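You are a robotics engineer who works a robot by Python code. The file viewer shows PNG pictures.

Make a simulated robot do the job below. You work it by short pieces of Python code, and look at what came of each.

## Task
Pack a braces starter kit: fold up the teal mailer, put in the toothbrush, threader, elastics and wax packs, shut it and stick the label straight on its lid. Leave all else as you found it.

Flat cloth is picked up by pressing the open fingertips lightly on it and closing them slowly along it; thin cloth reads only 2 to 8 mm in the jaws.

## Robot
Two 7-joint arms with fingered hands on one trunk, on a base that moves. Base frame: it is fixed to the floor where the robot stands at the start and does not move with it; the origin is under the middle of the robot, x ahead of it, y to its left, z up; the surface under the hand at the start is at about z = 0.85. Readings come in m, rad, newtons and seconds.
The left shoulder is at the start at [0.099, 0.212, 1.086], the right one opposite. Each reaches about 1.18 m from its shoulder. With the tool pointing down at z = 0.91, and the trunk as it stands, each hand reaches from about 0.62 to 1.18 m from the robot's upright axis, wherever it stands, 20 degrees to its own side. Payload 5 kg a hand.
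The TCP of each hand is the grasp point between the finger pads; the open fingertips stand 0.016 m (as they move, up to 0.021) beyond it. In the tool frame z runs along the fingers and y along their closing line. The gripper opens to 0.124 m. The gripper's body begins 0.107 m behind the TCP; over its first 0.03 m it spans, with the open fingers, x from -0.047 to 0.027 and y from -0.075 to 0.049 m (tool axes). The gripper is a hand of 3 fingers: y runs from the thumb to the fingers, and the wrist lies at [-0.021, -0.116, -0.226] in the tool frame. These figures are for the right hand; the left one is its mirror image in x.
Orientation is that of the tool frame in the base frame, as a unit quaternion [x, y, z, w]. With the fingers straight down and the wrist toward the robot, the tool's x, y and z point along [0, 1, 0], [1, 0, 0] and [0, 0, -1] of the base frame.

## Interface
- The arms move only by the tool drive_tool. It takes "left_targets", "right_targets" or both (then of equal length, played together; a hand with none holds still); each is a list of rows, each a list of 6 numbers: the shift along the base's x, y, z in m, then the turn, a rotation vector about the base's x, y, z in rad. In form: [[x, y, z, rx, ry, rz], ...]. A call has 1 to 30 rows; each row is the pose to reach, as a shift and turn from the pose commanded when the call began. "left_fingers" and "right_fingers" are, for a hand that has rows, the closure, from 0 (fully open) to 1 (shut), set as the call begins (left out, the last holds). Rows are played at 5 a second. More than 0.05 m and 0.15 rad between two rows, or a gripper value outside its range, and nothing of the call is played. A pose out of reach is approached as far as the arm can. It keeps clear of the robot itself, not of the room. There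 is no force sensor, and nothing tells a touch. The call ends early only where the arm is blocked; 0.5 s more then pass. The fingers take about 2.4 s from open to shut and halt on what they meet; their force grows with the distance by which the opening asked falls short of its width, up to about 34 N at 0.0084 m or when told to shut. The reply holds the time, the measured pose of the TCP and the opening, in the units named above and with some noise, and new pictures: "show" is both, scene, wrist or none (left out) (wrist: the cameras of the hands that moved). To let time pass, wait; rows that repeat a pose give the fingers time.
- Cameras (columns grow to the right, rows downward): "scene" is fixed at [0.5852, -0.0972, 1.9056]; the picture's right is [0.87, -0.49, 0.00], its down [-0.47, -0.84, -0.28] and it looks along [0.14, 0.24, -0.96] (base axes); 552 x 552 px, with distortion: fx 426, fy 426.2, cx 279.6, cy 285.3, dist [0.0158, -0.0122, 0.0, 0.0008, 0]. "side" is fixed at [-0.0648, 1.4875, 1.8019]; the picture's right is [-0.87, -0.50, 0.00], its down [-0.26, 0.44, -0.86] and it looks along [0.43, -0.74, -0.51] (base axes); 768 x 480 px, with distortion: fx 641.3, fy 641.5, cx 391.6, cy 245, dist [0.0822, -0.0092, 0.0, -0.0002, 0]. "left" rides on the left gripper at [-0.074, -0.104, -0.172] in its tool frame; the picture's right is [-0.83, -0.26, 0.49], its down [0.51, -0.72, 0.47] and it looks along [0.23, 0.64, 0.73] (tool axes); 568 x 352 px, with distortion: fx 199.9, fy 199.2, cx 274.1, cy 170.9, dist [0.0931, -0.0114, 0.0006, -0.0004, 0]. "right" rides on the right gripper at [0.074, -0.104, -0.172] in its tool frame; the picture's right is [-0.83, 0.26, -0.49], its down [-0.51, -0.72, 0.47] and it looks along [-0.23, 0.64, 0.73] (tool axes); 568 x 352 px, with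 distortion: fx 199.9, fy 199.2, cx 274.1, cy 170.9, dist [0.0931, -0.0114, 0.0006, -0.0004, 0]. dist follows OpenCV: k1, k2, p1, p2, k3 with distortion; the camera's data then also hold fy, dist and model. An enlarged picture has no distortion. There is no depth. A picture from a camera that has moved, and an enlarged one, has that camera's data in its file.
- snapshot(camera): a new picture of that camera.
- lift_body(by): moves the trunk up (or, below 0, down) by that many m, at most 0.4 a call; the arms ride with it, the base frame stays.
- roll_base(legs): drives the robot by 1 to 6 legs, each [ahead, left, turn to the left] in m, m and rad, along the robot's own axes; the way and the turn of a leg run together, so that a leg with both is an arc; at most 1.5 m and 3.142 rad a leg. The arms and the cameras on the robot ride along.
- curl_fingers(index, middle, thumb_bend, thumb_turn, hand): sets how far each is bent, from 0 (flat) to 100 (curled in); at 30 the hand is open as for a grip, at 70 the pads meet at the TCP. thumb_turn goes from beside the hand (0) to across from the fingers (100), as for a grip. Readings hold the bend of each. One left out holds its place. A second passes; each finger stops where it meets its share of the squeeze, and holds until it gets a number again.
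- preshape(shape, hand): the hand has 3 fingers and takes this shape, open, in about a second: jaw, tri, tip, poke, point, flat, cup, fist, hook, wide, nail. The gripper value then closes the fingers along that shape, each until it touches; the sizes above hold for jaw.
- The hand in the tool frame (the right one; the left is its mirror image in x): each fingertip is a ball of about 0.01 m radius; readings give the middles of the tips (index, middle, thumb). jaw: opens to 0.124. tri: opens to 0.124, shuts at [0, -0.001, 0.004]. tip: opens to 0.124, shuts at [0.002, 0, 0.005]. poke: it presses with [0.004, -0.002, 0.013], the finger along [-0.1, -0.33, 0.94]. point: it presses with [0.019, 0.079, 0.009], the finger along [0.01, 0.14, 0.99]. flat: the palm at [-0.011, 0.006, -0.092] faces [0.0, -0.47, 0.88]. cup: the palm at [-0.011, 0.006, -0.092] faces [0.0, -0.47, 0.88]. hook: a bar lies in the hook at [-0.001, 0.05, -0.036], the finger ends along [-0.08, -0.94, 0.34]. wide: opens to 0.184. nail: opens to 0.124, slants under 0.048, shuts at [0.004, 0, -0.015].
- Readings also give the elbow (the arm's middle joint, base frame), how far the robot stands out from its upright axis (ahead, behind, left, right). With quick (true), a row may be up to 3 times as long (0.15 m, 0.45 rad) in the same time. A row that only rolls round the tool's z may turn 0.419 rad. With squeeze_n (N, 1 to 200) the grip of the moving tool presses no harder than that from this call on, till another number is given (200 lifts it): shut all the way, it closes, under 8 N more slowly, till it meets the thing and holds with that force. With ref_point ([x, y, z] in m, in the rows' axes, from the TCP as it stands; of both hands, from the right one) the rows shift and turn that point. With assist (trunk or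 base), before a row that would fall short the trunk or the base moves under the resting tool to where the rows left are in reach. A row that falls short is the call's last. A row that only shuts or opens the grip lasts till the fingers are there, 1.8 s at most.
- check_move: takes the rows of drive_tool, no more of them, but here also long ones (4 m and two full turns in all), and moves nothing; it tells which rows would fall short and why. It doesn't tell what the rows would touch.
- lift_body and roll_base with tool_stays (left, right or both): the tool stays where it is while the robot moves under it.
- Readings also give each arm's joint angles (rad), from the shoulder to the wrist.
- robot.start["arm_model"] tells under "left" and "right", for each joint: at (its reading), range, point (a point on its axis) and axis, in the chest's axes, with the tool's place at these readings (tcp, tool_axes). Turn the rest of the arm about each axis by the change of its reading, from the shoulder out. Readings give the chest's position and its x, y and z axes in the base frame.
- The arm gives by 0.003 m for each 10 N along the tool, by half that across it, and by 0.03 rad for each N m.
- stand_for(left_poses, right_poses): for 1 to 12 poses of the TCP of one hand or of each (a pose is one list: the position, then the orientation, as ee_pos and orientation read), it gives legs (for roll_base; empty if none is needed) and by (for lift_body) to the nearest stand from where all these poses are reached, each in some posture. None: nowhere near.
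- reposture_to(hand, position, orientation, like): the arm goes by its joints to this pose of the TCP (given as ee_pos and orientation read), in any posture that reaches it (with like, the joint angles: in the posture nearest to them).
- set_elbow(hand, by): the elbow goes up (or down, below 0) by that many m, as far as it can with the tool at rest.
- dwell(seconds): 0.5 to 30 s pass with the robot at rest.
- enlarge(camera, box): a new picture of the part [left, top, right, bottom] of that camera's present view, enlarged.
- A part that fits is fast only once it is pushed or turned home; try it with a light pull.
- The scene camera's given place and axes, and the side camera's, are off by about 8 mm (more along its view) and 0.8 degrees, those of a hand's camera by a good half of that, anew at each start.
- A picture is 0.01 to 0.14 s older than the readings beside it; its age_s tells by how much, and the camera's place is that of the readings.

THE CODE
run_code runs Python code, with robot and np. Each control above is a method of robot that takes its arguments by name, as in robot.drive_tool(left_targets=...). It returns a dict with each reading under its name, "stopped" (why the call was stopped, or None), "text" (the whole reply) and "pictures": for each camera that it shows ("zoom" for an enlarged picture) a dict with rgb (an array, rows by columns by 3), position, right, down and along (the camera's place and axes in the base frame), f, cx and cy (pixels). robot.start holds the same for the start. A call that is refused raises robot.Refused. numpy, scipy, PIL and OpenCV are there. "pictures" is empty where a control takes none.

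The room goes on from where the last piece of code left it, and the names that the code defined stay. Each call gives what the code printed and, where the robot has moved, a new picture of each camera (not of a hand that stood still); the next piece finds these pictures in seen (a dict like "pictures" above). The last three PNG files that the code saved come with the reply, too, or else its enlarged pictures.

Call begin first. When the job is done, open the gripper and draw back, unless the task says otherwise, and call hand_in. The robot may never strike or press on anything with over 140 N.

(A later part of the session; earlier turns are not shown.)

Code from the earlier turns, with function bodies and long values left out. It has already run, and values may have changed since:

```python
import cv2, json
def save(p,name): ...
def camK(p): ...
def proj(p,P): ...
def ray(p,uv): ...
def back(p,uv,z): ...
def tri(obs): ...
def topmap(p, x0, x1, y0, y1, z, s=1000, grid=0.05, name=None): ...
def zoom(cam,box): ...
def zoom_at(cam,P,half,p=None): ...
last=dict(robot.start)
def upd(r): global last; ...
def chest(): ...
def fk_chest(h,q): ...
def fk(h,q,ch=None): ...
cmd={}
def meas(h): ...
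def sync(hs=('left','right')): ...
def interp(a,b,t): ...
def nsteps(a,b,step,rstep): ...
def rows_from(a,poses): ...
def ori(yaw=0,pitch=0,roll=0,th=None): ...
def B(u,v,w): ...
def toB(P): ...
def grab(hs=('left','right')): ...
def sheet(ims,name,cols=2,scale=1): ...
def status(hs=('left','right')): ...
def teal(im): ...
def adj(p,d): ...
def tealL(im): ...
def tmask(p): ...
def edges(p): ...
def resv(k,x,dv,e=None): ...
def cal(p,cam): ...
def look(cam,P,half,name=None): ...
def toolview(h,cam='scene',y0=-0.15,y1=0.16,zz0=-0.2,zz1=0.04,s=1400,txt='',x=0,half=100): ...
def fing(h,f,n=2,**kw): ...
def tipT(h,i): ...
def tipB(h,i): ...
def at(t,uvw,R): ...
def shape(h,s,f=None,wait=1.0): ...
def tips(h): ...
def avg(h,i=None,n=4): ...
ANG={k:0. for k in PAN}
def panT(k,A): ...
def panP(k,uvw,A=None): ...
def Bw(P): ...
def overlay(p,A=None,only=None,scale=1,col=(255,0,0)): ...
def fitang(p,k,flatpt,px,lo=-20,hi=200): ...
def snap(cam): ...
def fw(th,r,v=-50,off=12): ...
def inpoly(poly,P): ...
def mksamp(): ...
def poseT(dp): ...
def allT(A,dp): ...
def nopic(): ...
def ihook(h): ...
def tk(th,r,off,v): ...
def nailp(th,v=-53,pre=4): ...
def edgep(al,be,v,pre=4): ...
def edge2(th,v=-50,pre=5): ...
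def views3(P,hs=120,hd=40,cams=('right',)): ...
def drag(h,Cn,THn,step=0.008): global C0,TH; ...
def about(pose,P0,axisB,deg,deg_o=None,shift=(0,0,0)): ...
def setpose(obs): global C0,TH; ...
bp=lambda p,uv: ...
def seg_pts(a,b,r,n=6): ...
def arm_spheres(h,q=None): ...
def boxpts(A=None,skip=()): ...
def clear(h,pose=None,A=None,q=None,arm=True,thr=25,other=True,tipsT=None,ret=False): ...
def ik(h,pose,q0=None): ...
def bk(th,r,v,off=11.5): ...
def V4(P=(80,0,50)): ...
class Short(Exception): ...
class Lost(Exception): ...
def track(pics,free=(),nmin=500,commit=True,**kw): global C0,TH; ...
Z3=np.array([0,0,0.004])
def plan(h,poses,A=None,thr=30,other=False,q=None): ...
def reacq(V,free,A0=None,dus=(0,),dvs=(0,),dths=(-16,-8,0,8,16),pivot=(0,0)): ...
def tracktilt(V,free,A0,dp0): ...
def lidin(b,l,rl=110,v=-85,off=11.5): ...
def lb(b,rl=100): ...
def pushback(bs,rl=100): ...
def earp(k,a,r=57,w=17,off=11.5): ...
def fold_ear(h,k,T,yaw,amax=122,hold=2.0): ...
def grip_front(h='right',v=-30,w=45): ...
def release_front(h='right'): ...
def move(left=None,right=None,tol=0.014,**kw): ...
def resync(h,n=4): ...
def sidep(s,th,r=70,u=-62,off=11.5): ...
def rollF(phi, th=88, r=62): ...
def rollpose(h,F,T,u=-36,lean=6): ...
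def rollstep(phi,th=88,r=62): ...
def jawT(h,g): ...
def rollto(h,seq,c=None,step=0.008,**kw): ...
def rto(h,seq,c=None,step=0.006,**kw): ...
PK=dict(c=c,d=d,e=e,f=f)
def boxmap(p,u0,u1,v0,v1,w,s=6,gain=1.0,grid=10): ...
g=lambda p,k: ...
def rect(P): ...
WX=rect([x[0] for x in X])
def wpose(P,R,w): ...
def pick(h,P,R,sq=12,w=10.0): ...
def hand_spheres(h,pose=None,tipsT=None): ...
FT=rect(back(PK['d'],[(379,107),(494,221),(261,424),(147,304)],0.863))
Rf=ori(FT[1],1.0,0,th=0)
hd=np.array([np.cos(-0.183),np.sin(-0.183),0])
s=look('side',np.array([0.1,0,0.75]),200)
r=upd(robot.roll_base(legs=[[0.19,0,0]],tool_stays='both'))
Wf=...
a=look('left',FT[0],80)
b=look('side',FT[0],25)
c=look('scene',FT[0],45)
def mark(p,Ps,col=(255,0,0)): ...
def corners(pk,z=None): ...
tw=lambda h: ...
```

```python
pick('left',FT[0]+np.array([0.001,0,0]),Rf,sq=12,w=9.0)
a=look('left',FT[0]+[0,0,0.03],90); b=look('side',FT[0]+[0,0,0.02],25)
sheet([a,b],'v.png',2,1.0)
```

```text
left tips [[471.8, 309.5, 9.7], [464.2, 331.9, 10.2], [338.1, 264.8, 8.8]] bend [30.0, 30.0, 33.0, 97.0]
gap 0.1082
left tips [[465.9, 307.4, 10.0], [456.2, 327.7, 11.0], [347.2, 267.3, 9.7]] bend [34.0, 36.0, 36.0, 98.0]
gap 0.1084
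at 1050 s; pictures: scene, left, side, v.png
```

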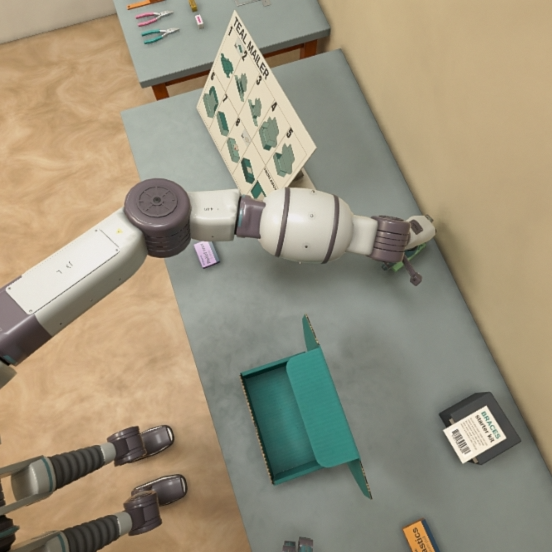

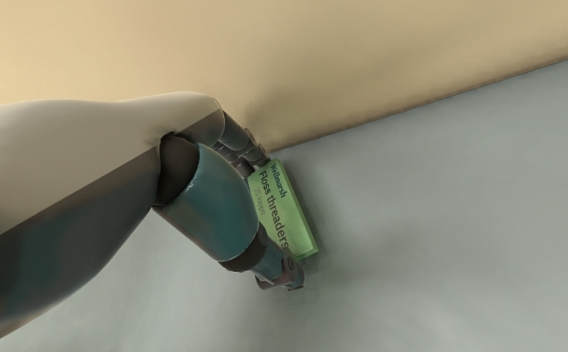

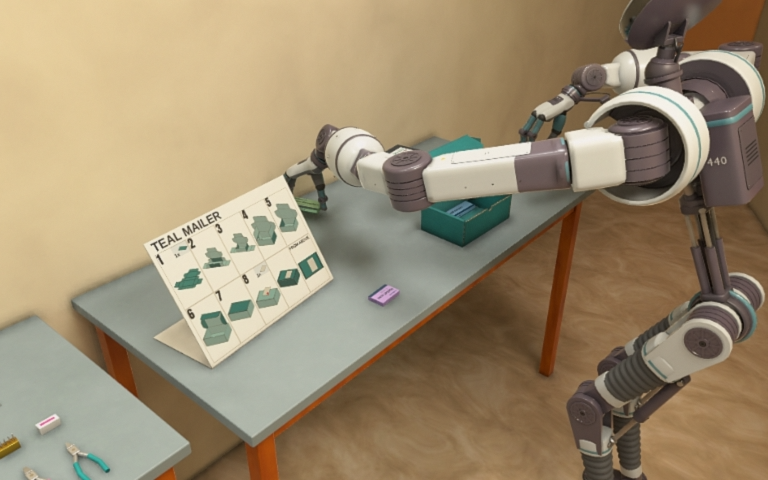

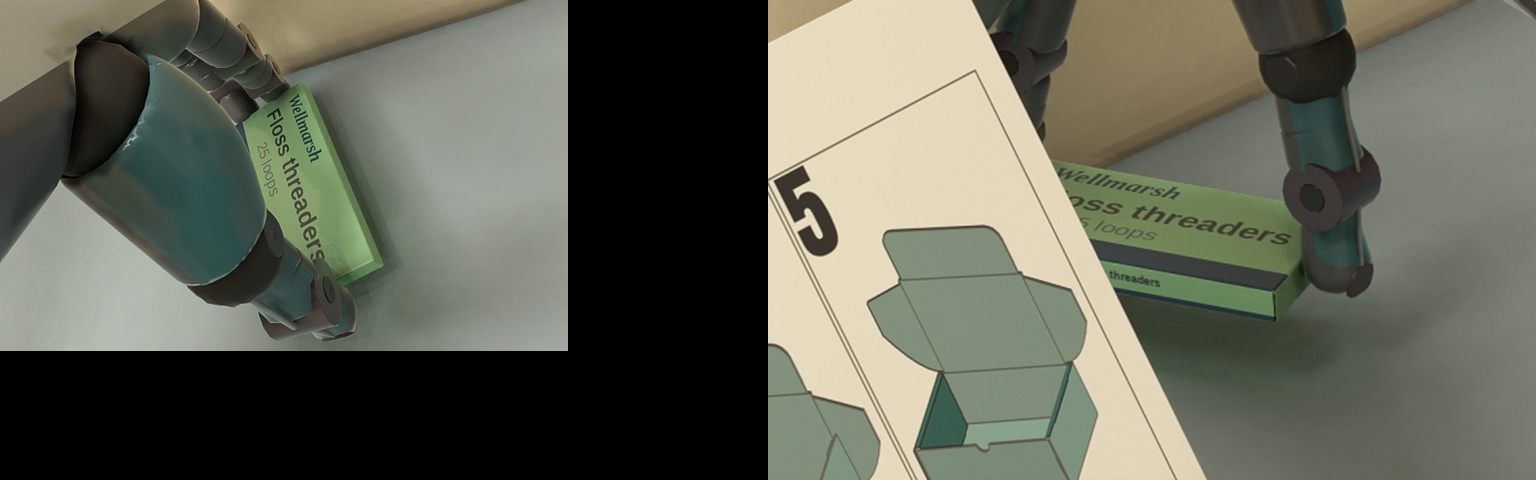

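```python
def inpath(h,u,v,w,roll=8,yaw=88):
    s=1 if h=='left' else -1
    return [at(Z3,(-42,v+s*10,135),ori(-s*yaw,1,s*12)),at(Z3,(-30,v,90),ori(-s*yaw,1,s*14)),at(Z3,(u-8,v,w+22),ori(-s*yaw,1,s*12)),at(Z3,(u,v,w+8),ori(-s*yaw,1,s*roll)),at(Z3,(u,v,w),ori(-s*yaw,1,s*roll))]
Wi=inpath('left',-6,6,16.5,roll=8)
Wc=[wpose(FT[0]+np.array([-0.04,0,0]),Rf,90),wpose(FT[0]+np.array([-0.22,0.05,0]),Rf,125),at(Z3,(30,300,135),ori(0,1,0)),at(Z3,(-50,240,140),ori(-50,1,5)),at(Z3,(-55,120,140),ori(-80,1,10))]
plan('left',Wc+Wi,thr=25,other=True)
print(robot.check_move(left_targets=rows_from(cmd['left'],Wc+Wi))['text'])
nopic()
```

```text
0 [ 1.73  0.68 -1.41  1.25  0.82 -1.15  1.07] 0.0 left clear: 
1 [ 1.7   1.02 -1.4   1.88  0.78 -1.34  1.3 ] 0.0 left clear: 
2 [ 1.67  1.34 -1.42  2.23  0.87 -1.11  1.03] 0.0 left clear: 
3 [ 1.67  1.42 -1.42  2.31  1.35 -0.83  0.01] 0.0 left clear: 
4 [ 1.69  1.18 -1.43  2.3   1.49 -0.87 -0.39] 0.0 left clear: 
5 [ 1.7   0.94 -1.45  2.25  1.39 -0.9  -0.33] 0.0 left clear: 
6 [ 1.64  0.91 -1.49  2.21  1.27 -0.85 -0.33] 0.0 left clear: 
7 [ 1.59  0.87 -1.52  2.11  1.28 -0.8  -0.4 ] 0.0 left clear: wrist-tuck:11 thumb-base:22 thumb-table:23 index-base:24
8 [ 1.58  0.85 -1.52  2.04  1.39 -0.81 -0.47] 0.0 left clear: wrist-tuck:-5 drum-tuck:1 thumb-base:8 thumb-table:9 index-base:10 index-table:12 middle-base:14 middle-table:16 palm-tuck:25
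9 [ 1.57  0.85 -1.53  2.04  1.38 -0.8  -0.47] 0.0 left clear: drum-tuck:-3 wrist-tuck:-1 thumb-base:0 thumb-table:1 index-base:2 index-table:4 middle-base:7 middle-table:8
every row is in reach
left fingertips at the last pose, as now bent (base frame): [[0.586, -0.178, 0.865], [0.609, -0.18, 0.869], [0.615, -0.055, 0.866]]
at 1050 s; pictures: scene, side, n.png
```

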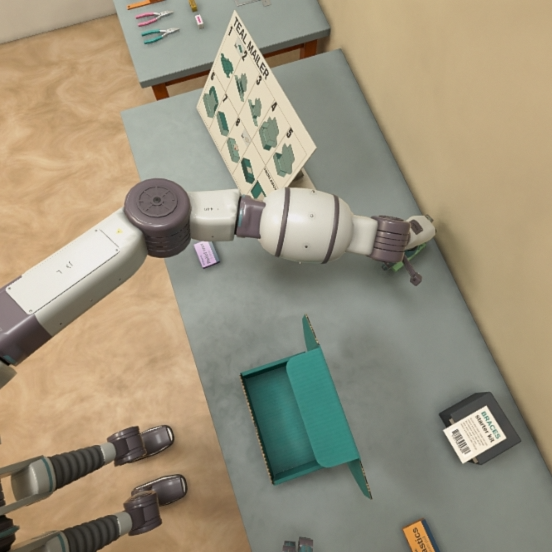

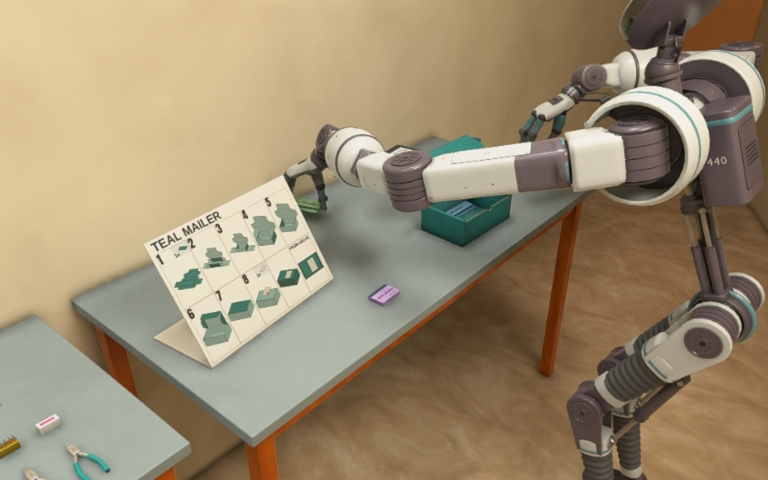

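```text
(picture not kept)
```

```python
Wi=inpath('left',-8,6,18.6,roll=12)
plan('left',Wi[2:],thr=22,other=True)
move(left=Wc+Wi[:1],step=0.025,rstep=0.09,quiet=True); print(last['left_finger_gap'])
move(left=Wi[1:4],step=0.01,rstep=0.05,quiet=True); tips('left')
move(left=Wi[4],step=0.003,hold=1,quiet=True); tips('left')
fing('left',0.02,4,squeeze_n=200); tips('left')
move(left=Wi[:4][::-1],step=0.012,rstep=0.05,quiet=True)
V=V4((0,0,40))
A,dp=track(V,['front','back','lid','tuck'],nmin=400)
c=look('right',B(0,0,16),50)
sheet([V[0],V[1],c,V[3]],'v.png',2,1.0)
```

```text
0 [ 1.65  0.88 -1.59  2.12  1.29 -0.77 -0.38] 0.0 left clear: wrist-tuck:13
1 [ 1.63  0.87 -1.59  2.09  1.29 -0.75 -0.4 ] 0.0 left clear: wrist-tuck:8 thumb-base:10 thumb-table:11 index-base:12 index-table:13 drum-tuck:15 middle-base:18 middle-table:19
2 [ 1.62  0.86 -1.6   2.08  1.28 -0.74 -0.41] 0.0 left clear: thumb-base:2 thumb-table:3 index-base:4 index-table:5 middle-base:10 middle-table:11 wrist-tuck:11 drum-tuck:12
0.11
left tips [[-13.5, -57.8, 22.8], [8.5, -55.7, 28.3], [-11.6, 67.7, 23.9]] bend [34.0, 36.0, 35.0, 98.0]
left tips [[-13.8, -57.2, 15.7], [8.9, -54.3, 21.6], [-11.9, 68.3, 16.8]] bend [34.0, 36.0, 35.0, 98.0]
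left tips [[-14.2, -62.2, 16.4], [9.9, -62.2, 20.8], [-11.1, 77.4, 17.2]] bend [31.0, 31.0, 30.0, 97.0]
dp [-0.2 -1.5  0.   0.   0.   0. ] {'front': (87.4, 0.1), 'back': (87.5, 0.2), 'lid': (-1.0, 0.3), 'tuck': (105.3, 0.2)} n 535 med 0.57
at 1069 s; pictures: scene, left, side, v.png
```

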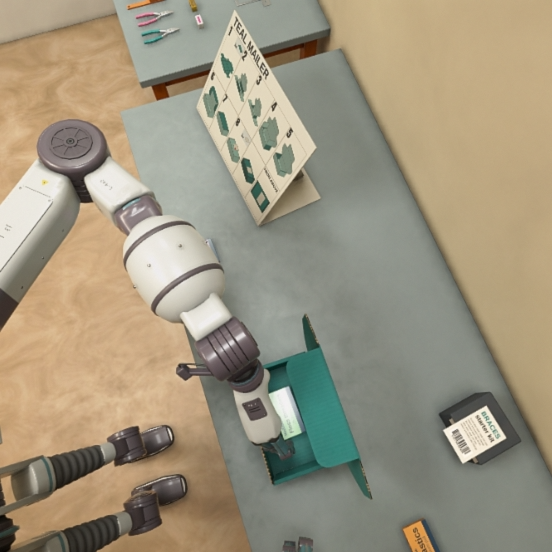

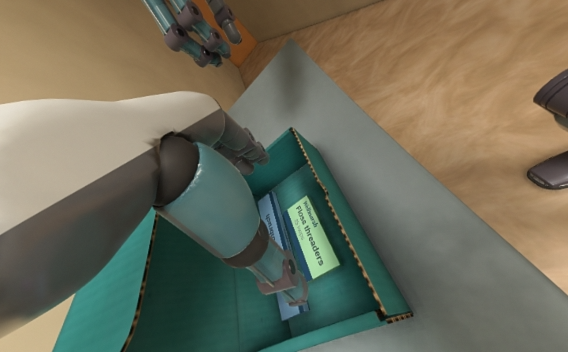

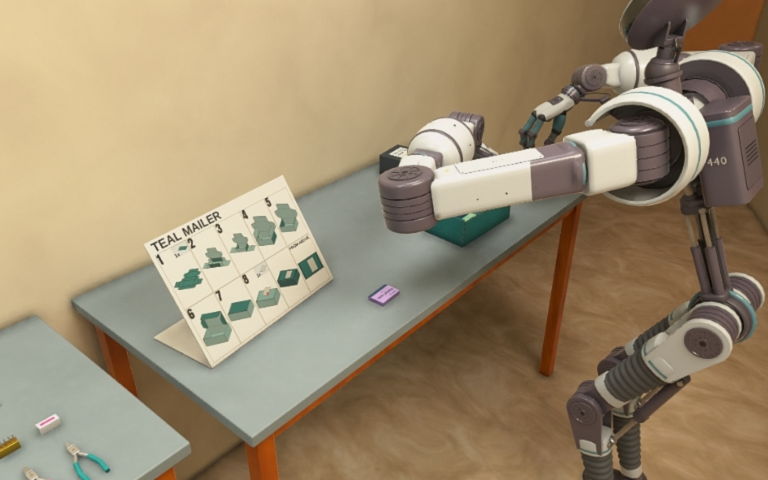

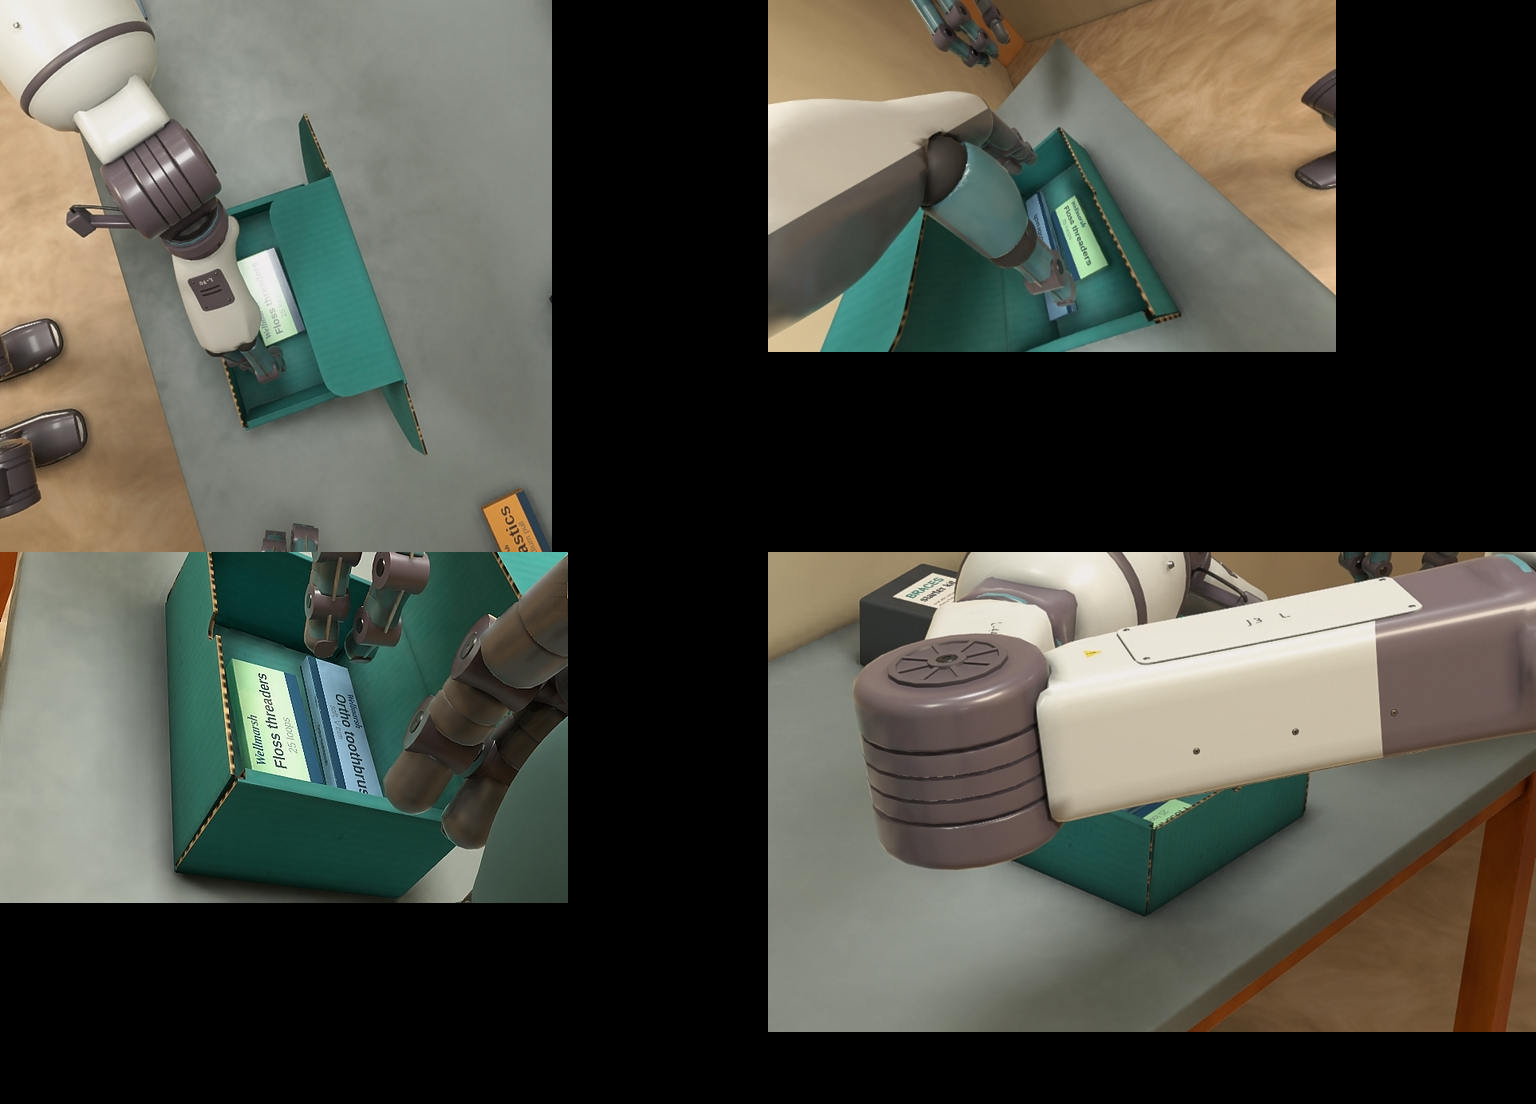

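```python
E0=np.array([0.724,-0.498,0.863])
Re=ori(81.4,1,0,th=0)
WL=[at(Z3,(-60,130,150),ori(-80,1,10)),at(Z3,(-60,260,150),ori(-80,1,5))]
WR=[at(Z3,(-20,-300,170),ori(80,8,0)),wpose(E0+np.array([-0.01,0.0,0]),Re,90)]
plan('right',WR+[wpose(E0,Re,10)],thr=50)
move(left=WL,right=WR,rf=(143-125)/122,step=0.025,hold=1,quiet=True)
a=look('right',E0,70); b=look('scene',E0,35); c=look('left',E0,25); d=look('side',E0,20)
sheet([a,b,c,d],'v.png',2,1.0)
```

```text
0 [ 1.55  1.36 -1.23  2.06  2.04 -0.98 -0.88] 0.0 right clear: 
1 [ 1.63  0.93 -1.29  1.34  2.01 -1.33 -1.31] 0.0 right clear: 
2 [ 1.55  0.87 -1.31  1.24  2.   -1.27 -1.41] 0.0 right clear: thumb-table:-5 index-table:-2 middle-table:-1
at 1072 s; pictures: scene, right, left, side, v.png
```

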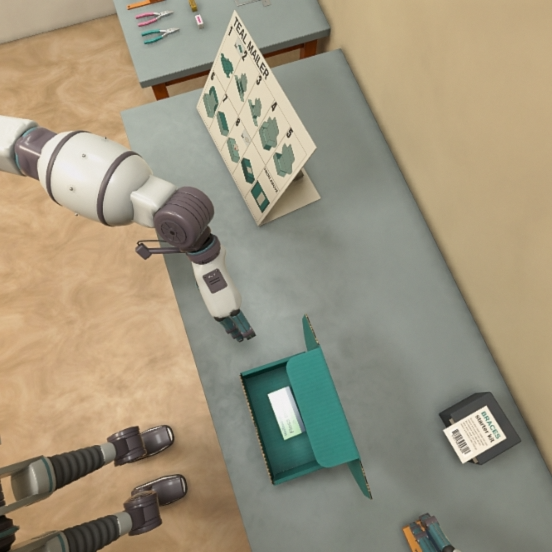

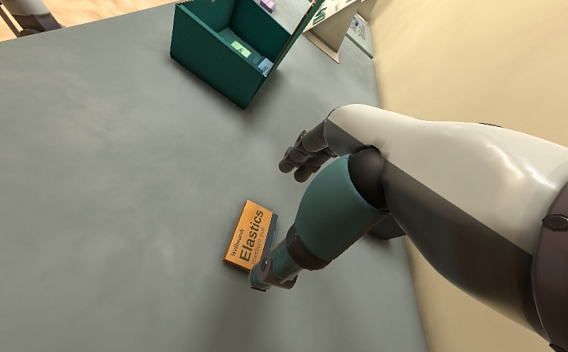

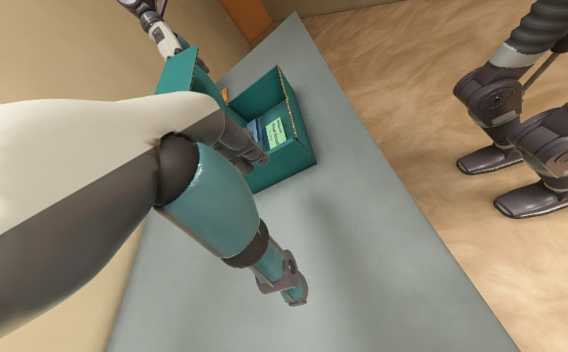

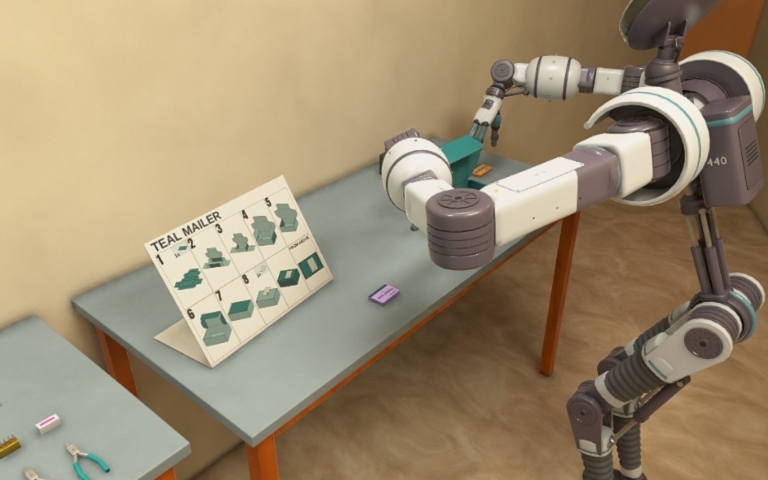

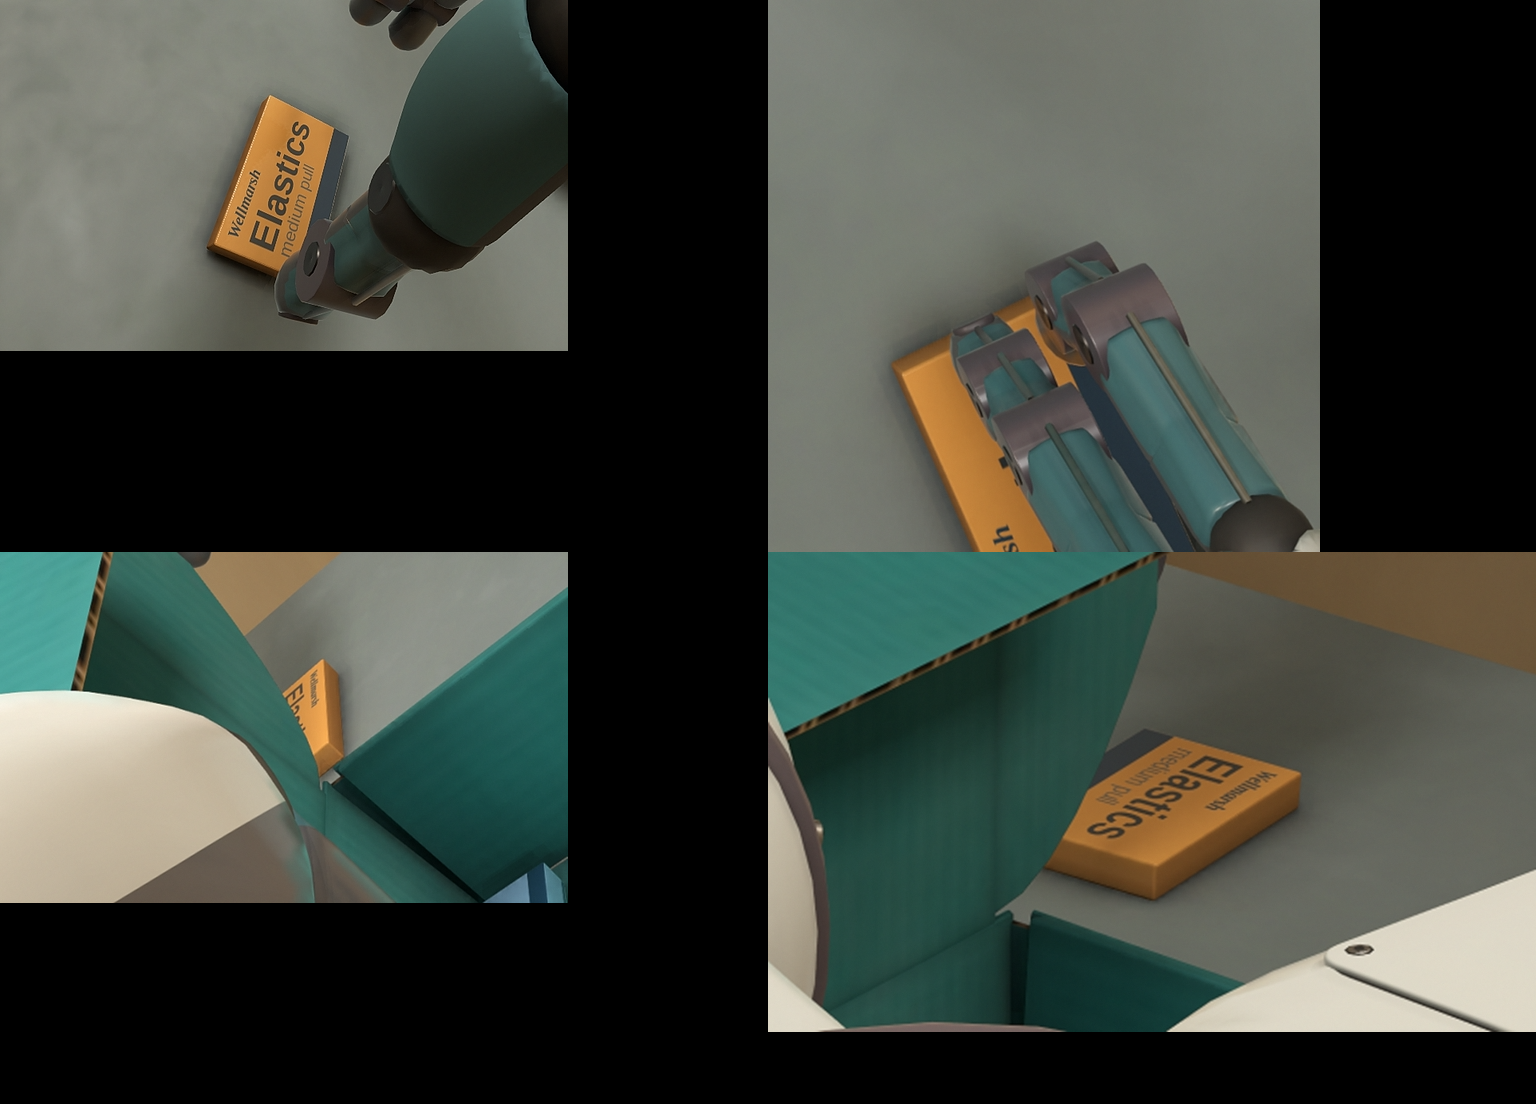

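```python
p1,r1=tri([(a,(270,96)),(d,(1153-768,864-552)),(PK['e'],(236,369))]); p2,r2=tri([(a,(349,134)),(PK['e'],(409,291))]); p4,r4=tri([(a,(215,241)),(d,(1301-768,773-552))])
print(p1,r1,p2,r2,p4,r4)
EL=rect([p1,p2,p2+p4-p1,p4])
Re=ori(EL[1] if EL[1]>0 else EL[1]+180,1,0,th=0)
move(right=wpose(EL[0],Re,35),rf=(143-(EL[2]*1000+38))/122,step=0.015,hold=2,quiet=True)
pick('right',EL[0],Re,sq=12,w=9.0)
a=look('right',EL[0]+[0,0,0.03],80); d=look('side',EL[0]+[0,0,0.02],20)
sheet([a,d],'v.png',2,1.0)
```

```text
[ 0.7054 -0.4535  0.8627] [0.0012 0.0008 0.0004] [ 0.7579 -0.4604  0.8662] [0.0003 0.0003] [ 0.694  -0.5356  0.8633] [0.0014 0.0014]
centre [ 0.7259 -0.498   0.8648] L 82.9 W 52.9 long axis 82.0
right tips [[180.9, -281.7, 10.7], [205.0, -280.4, 9.7], [195.7, -403.4, 9.9]] bend [37.0, 37.0, 38.0, 98.0]
gap 0.0789
right tips [[181.6, -296.4, 9.9], [204.8, -293.7, 11.0], [195.9, -396.2, 9.2]] bend [47.0, 46.0, 43.0, 99.0]
gap 0.079
at 1079 s; pictures: scene, right, side, v.png
```

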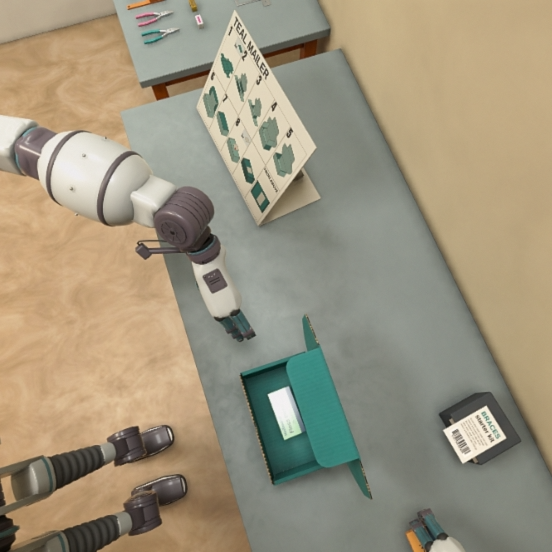

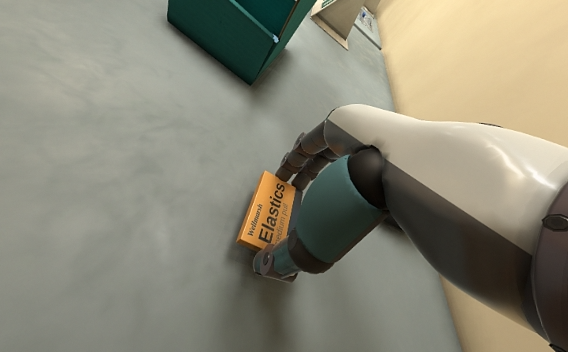

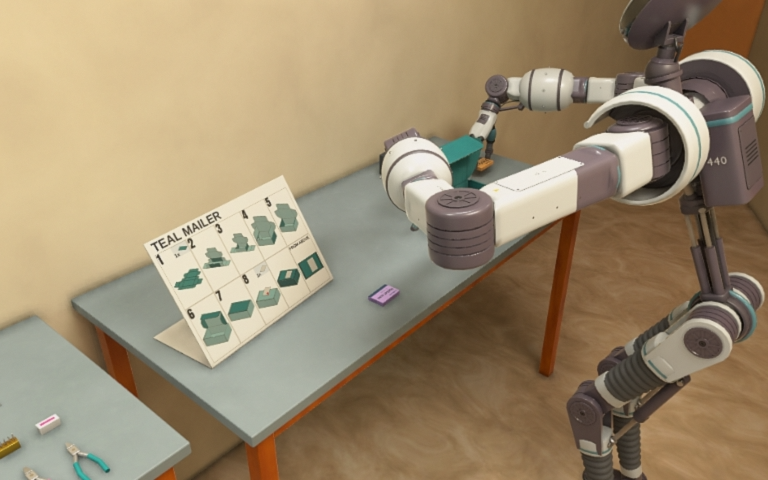

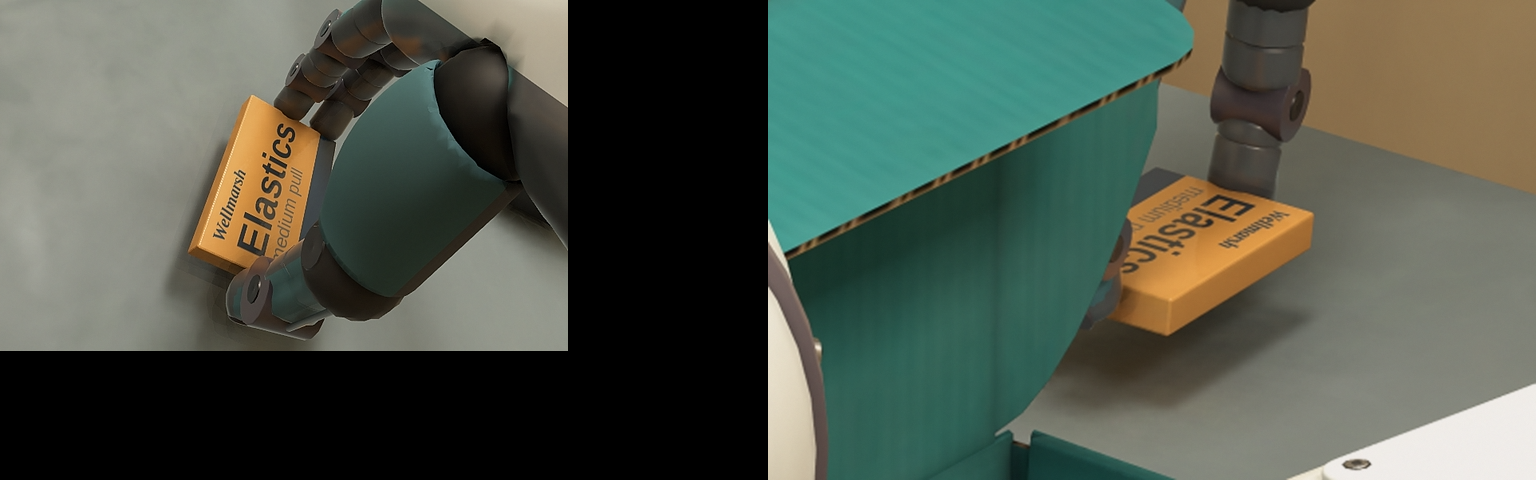

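```python
Wi=inpath('right',-6,0,30,roll=12)
Wc=[wpose(EL[0],Re,90),at(Z3,(20,-320,135),ori(90,1,-3)),at(Z3,(-50,-230,140),ori(88,1,-10)),at(Z3,(-50,-110,140),ori(88,1,-12))]
plan('right',Wc+Wi,thr=22,other=True)
move(right=Wc+Wi[:1],step=0.025,rstep=0.09,quiet=True); print(last['right_finger_gap'])
move(right=Wi[1:4],step=0.01,rstep=0.05,quiet=True); tips('right')
move(right=Wi[4],step=0.003,hold=1,quiet=True); tips('right')
fing('right',(143-122)/122,4,squeeze_n=200); tips('right')
move(right=Wi[:4][::-1],step=0.012,rstep=0.05,quiet=True)
move(right=[at(Z3,(-50,-110,150),ori(88,1,-12)),at(Z3,(-50,-240,185),ori(70,12,-3))],step=0.025,quiet=True)
V=V4((0,0,40))
A,dp=track(V,['front','back','lid','tuck'],nmin=400)
c=look('right',B(0,0,16),50); w_=look('scene',WX[0],30)
sheet([V[0],w_,c,V[3]],'v.png',2,1.0)
```

```text
0 [ 1.62  0.9  -1.27  1.3   2.   -1.35 -1.33] 0.0 right clear: 
1 [ 1.58  1.26 -1.26  1.92  1.97 -1.13 -1.04] 0.0 right clear: 
2 [ 1.55  1.29 -1.27  2.25  1.69 -0.93 -0.72] 0.0 right clear: 
3 [ 1.57  1.04 -1.3   2.3   1.4  -0.96 -0.36] 0.0 right clear: 
4 [ 1.59  0.8  -1.33  2.24  1.24 -1.02 -0.16] 0.0 right clear: 
5 [ 1.53  0.77 -1.37  2.2   1.12 -0.97 -0.18] 0.0 right clear: 
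6 [ 1.5   0.76 -1.39  2.12  1.15 -0.93 -0.24] 0.0 right clear: wrist-tuck:12
7 [ 1.49  0.75 -1.4   2.09  1.15 -0.91 -0.27] 0.0 right clear: wrist-tuck:3 drum-tuck:18 thumb-base:22
8 [ 1.48  0.75 -1.41  2.08  1.14 -0.9  -0.27] 0.0 right clear: wrist-tuck:5 drum-tuck:13 thumb-base:14 index-base:15 thumb-table:15 index-table:17 middle-base:21
0.079
right tips [[-10.3, 48.1, 34.8], [12.4, 48.5, 40.7], [-6.7, -51.1, 36.1]] bend [46.0, 46.0, 43.0, 99.0]
right tips [[-10.8, 45.7, 28.8], [12.4, 46.8, 33.7], [-5.6, -53.3, 30.3]] bend [46.0, 46.0, 43.0, 100.0]
right tips [[-11.1, 61.5, 27.1], [13.3, 62.0, 31.5], [-8.1, -60.7, 28.9]] bend [37.0, 37.0, 37.0, 98.0]
dp [-3.8 -0.7  0.1  0.   0.   0. ] {'front': (88.2, 0.2), 'back': (85.0, 0.2), 'lid': (1.7, 0.3), 'tuck': (105.0, 0.2)} n 708 med 0.6
at 1096 s; pictures: scene, right, side, v.png
```

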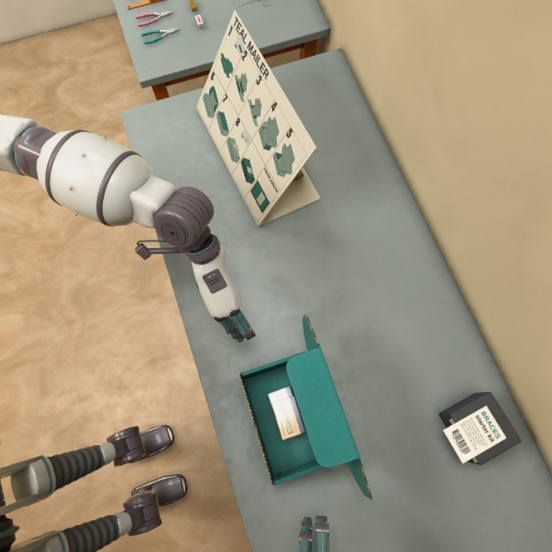

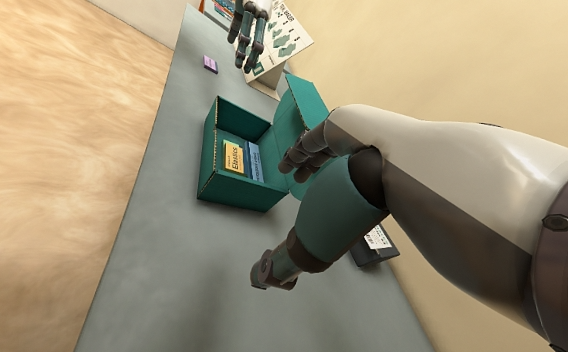

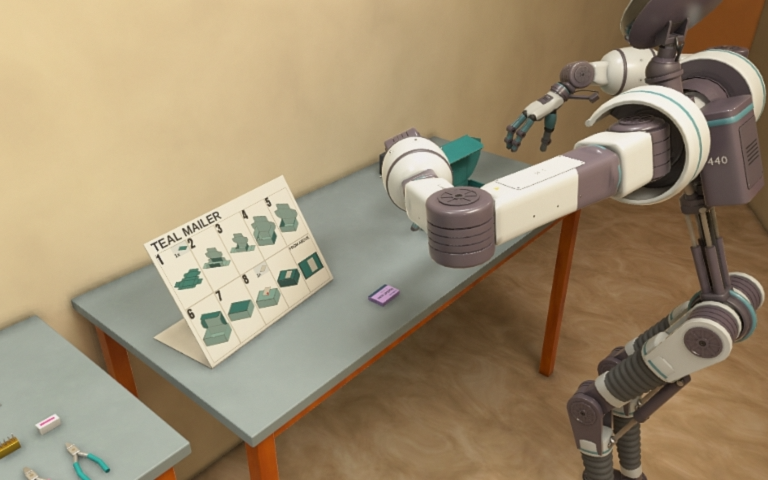

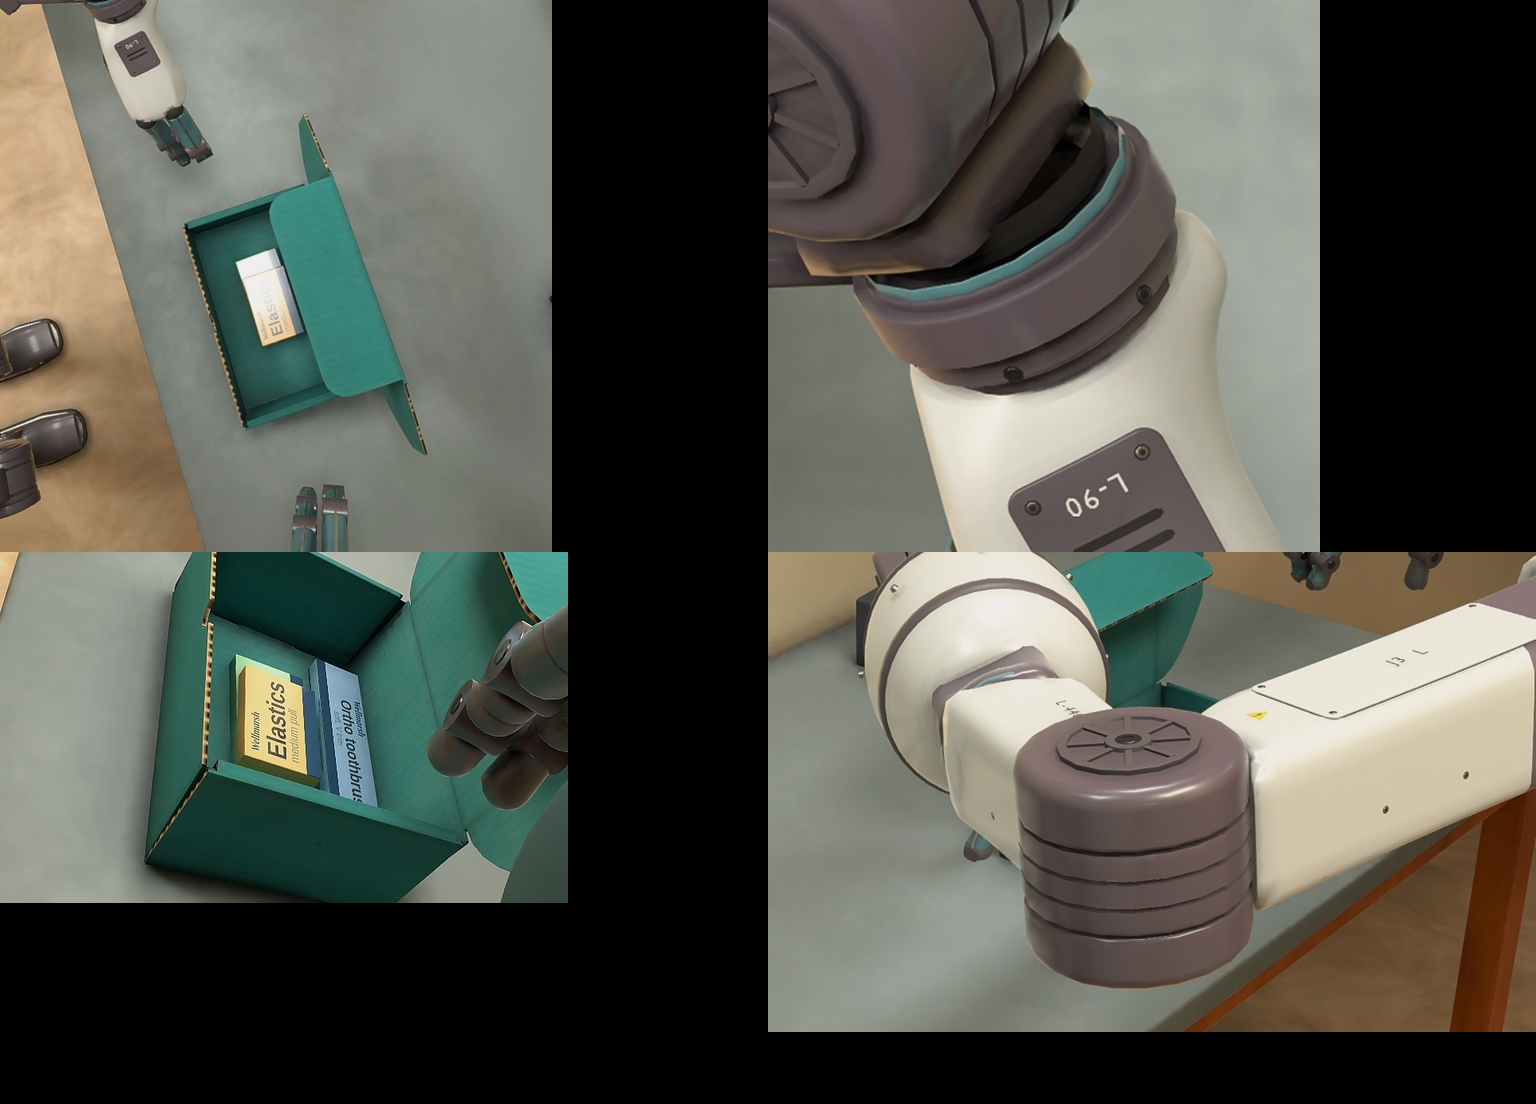

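```python
C0=B(3.8,0.7,0); ANG.update(back=87.5,lid=-1)
Rw=ori(WX[1]-180,1,0,th=0)
Ww=[wpose(WX[0],Rw,120),wpose(WX[0],Rw,35)]
plan('left',Ww+[wpose(WX[0],Rw,10)],thr=70)
move(left=Ww,lf=(143-(WX[2]*1000+38))/122,step=0.022,hold=2,quiet=True)
a=look('left',WX[0],70)
pick('left',WX[0],Rw,sq=10,w=8.7)
b=look('left',WX[0]+[0,0,0.03],80); d=look('right',WX[0]+[0,0,0.02],15)
sheet([mark(a,corners(WX)),b,d],'v.png',2,1.0)
```

```text
0 [ 1.67  1.55 -1.46  1.83  2.18 -1.21 -1.4 ] 0.0 left clear: 
1 [ 1.58  1.5  -1.54  1.78  2.18 -1.08 -1.5 ] 0.0 left clear: thumb-table:20 middle-table:23 index-table:24
2 [ 1.55  1.48 -1.56  1.76  2.18 -1.05 -1.54] 0.0 left clear: thumb-table:-5 middle-table:-2 index-table:-1
left tips [[-80.7, 400.4, 11.3], [-56.8, 403.0, 11.8], [-81.8, 509.3, 10.7]] bend [41.0, 42.0, 42.0, 99.0]
gap 0.063
left tips [[-83.6, 419.4, 9.2], [-58.3, 419.9, 9.9], [-81.5, 504.6, 10.8]] bend [52.0, 52.0, 49.0, 100.0]
gap 0.0623
at 1104 s; pictures: scene, left, side, v.png
```

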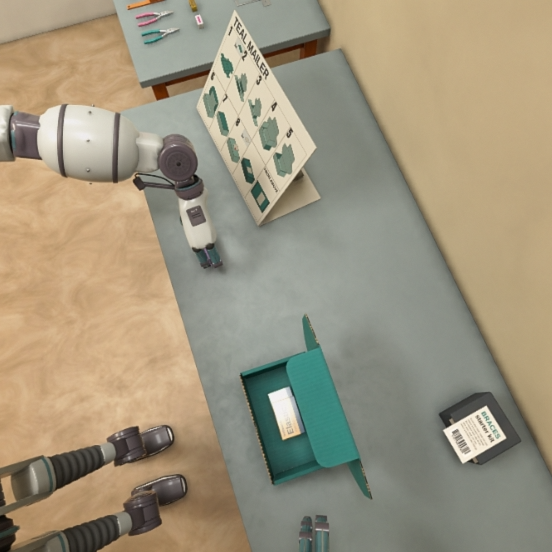

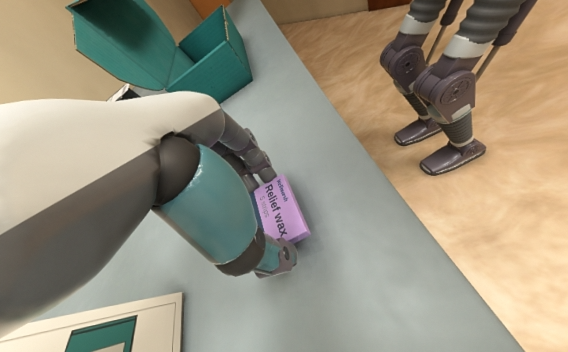

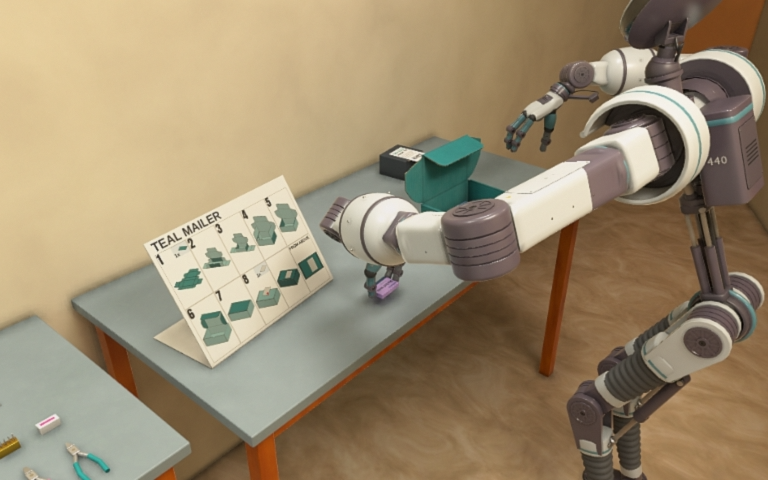

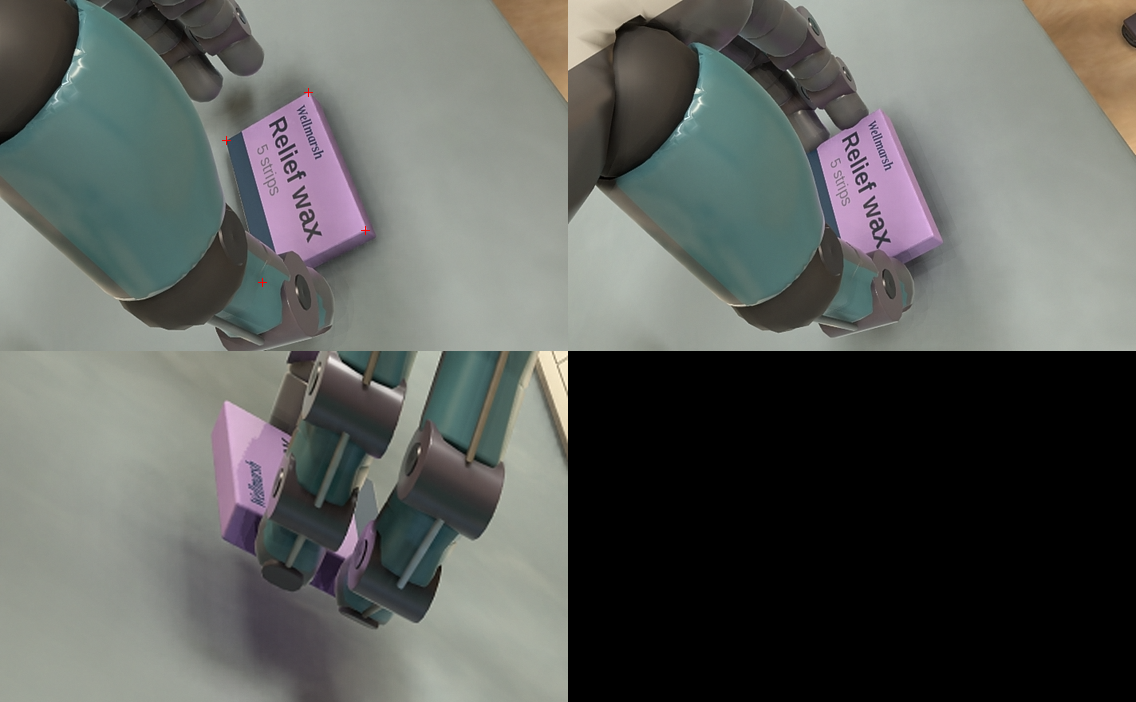

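```python
Wi=inpath('left',-7,-5,41.5,roll=12)
Wc=[wpose(WX[0],Rw,80),at(Z3,(-55,300,130),ori(-86,1,3)),at(Z3,(-52,200,135),ori(-88,1,8)),at(Z3,(-50,100,135),ori(-88,1,12))]
plan('left',Wc+Wi,thr=22,other=True)
move(left=Wc+Wi[:1],step=0.02,rstep=0.09,quiet=True); print(last['left_finger_gap'])
assert last['left_finger_gap']>0.055
move(left=Wi[1:4],step=0.01,rstep=0.05,quiet=True); tips('left')
move(left=Wi[4],step=0.003,hold=1,quiet=True); tips('left')
fing('left',(143-108)/122,4,squeeze_n=200); tips('left')
move(left=Wi[:4][::-1],step=0.012,rstep=0.05,quiet=True)
move(left=[at(Z3,(-50,110,150),ori(-88,1,12)),at(Z3,(-50,240,185),ori(-70,12,3))],step=0.025,quiet=True)
V=V4((0,0,40))
A,dp=track(V,['front','lid','tuck'],nmin=400)
c=look('right',B(0,0,16),50); d=look('left',B(0,0,16),50); e=look('scene',B(0,0,30),60)
sheet([e,boxmap(e,-90,90,-125,125,37,s=2.2,grid=20),c,d],'v.png',2,1.0)
```

```text
0 [ 1.51  1.53 -1.37  1.81  2.17 -1.16 -1.44] 0.0 left clear: 
1 [ 1.59  1.41 -1.34  2.05  2.   -1.05 -1.07] 0.0 left clear: 
2 [ 1.61  1.29 -1.35  2.18  1.8  -0.95 -0.84] 0.0 left clear: 
3 [ 1.62  1.12 -1.37  2.26  1.52 -0.9  -0.54] 0.0 left clear: 
4 [ 1.64  0.9  -1.38  2.24  1.35 -0.95 -0.31] 0.0 left clear: 
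5 [ 1.58  0.87 -1.42  2.2   1.24 -0.9  -0.31] 0.0 left clear: 
6 [ 1.56  0.85 -1.44  2.13  1.28 -0.87 -0.37] 0.0 left clear: wrist-tuck:16
7 [ 1.54  0.84 -1.45  2.1   1.27 -0.86 -0.39] 0.0 left clear: wrist-tuck:4 palm-tuck:20
8 [ 1.53  0.84 -1.45  2.09  1.26 -0.85 -0.4 ] 0.0 left clear: wrist-tuck:4 drum-tuck:19
0.062
left tips [[-13.7, -42.5, 47.1], [9.1, -41.5, 51.4], [-9.5, 42.6, 49.4]] bend [51.0, 51.0, 50.0, 100.0]
left tips [[-14.3, -42.6, 40.4], [8.5, -41.6, 44.8], [-10.2, 42.4, 42.6]] bend [51.0, 51.0, 50.0, 100.0]
left tips [[-14.3, -56.9, 40.4], [8.9, -57.2, 45.4], [-11.1, 52.4, 41.7]] bend [41.0, 42.0, 42.0, 99.0]
dp [ 0.3  2.2 -0.3  0.   0.   0. ] {'front': (86.8, 0.1), 'lid': (-0.8, 0.1), 'tuck': (105.5, 0.2)} n 775 med 0.66
at 1122 s; pictures: scene, left, side, v.png
```

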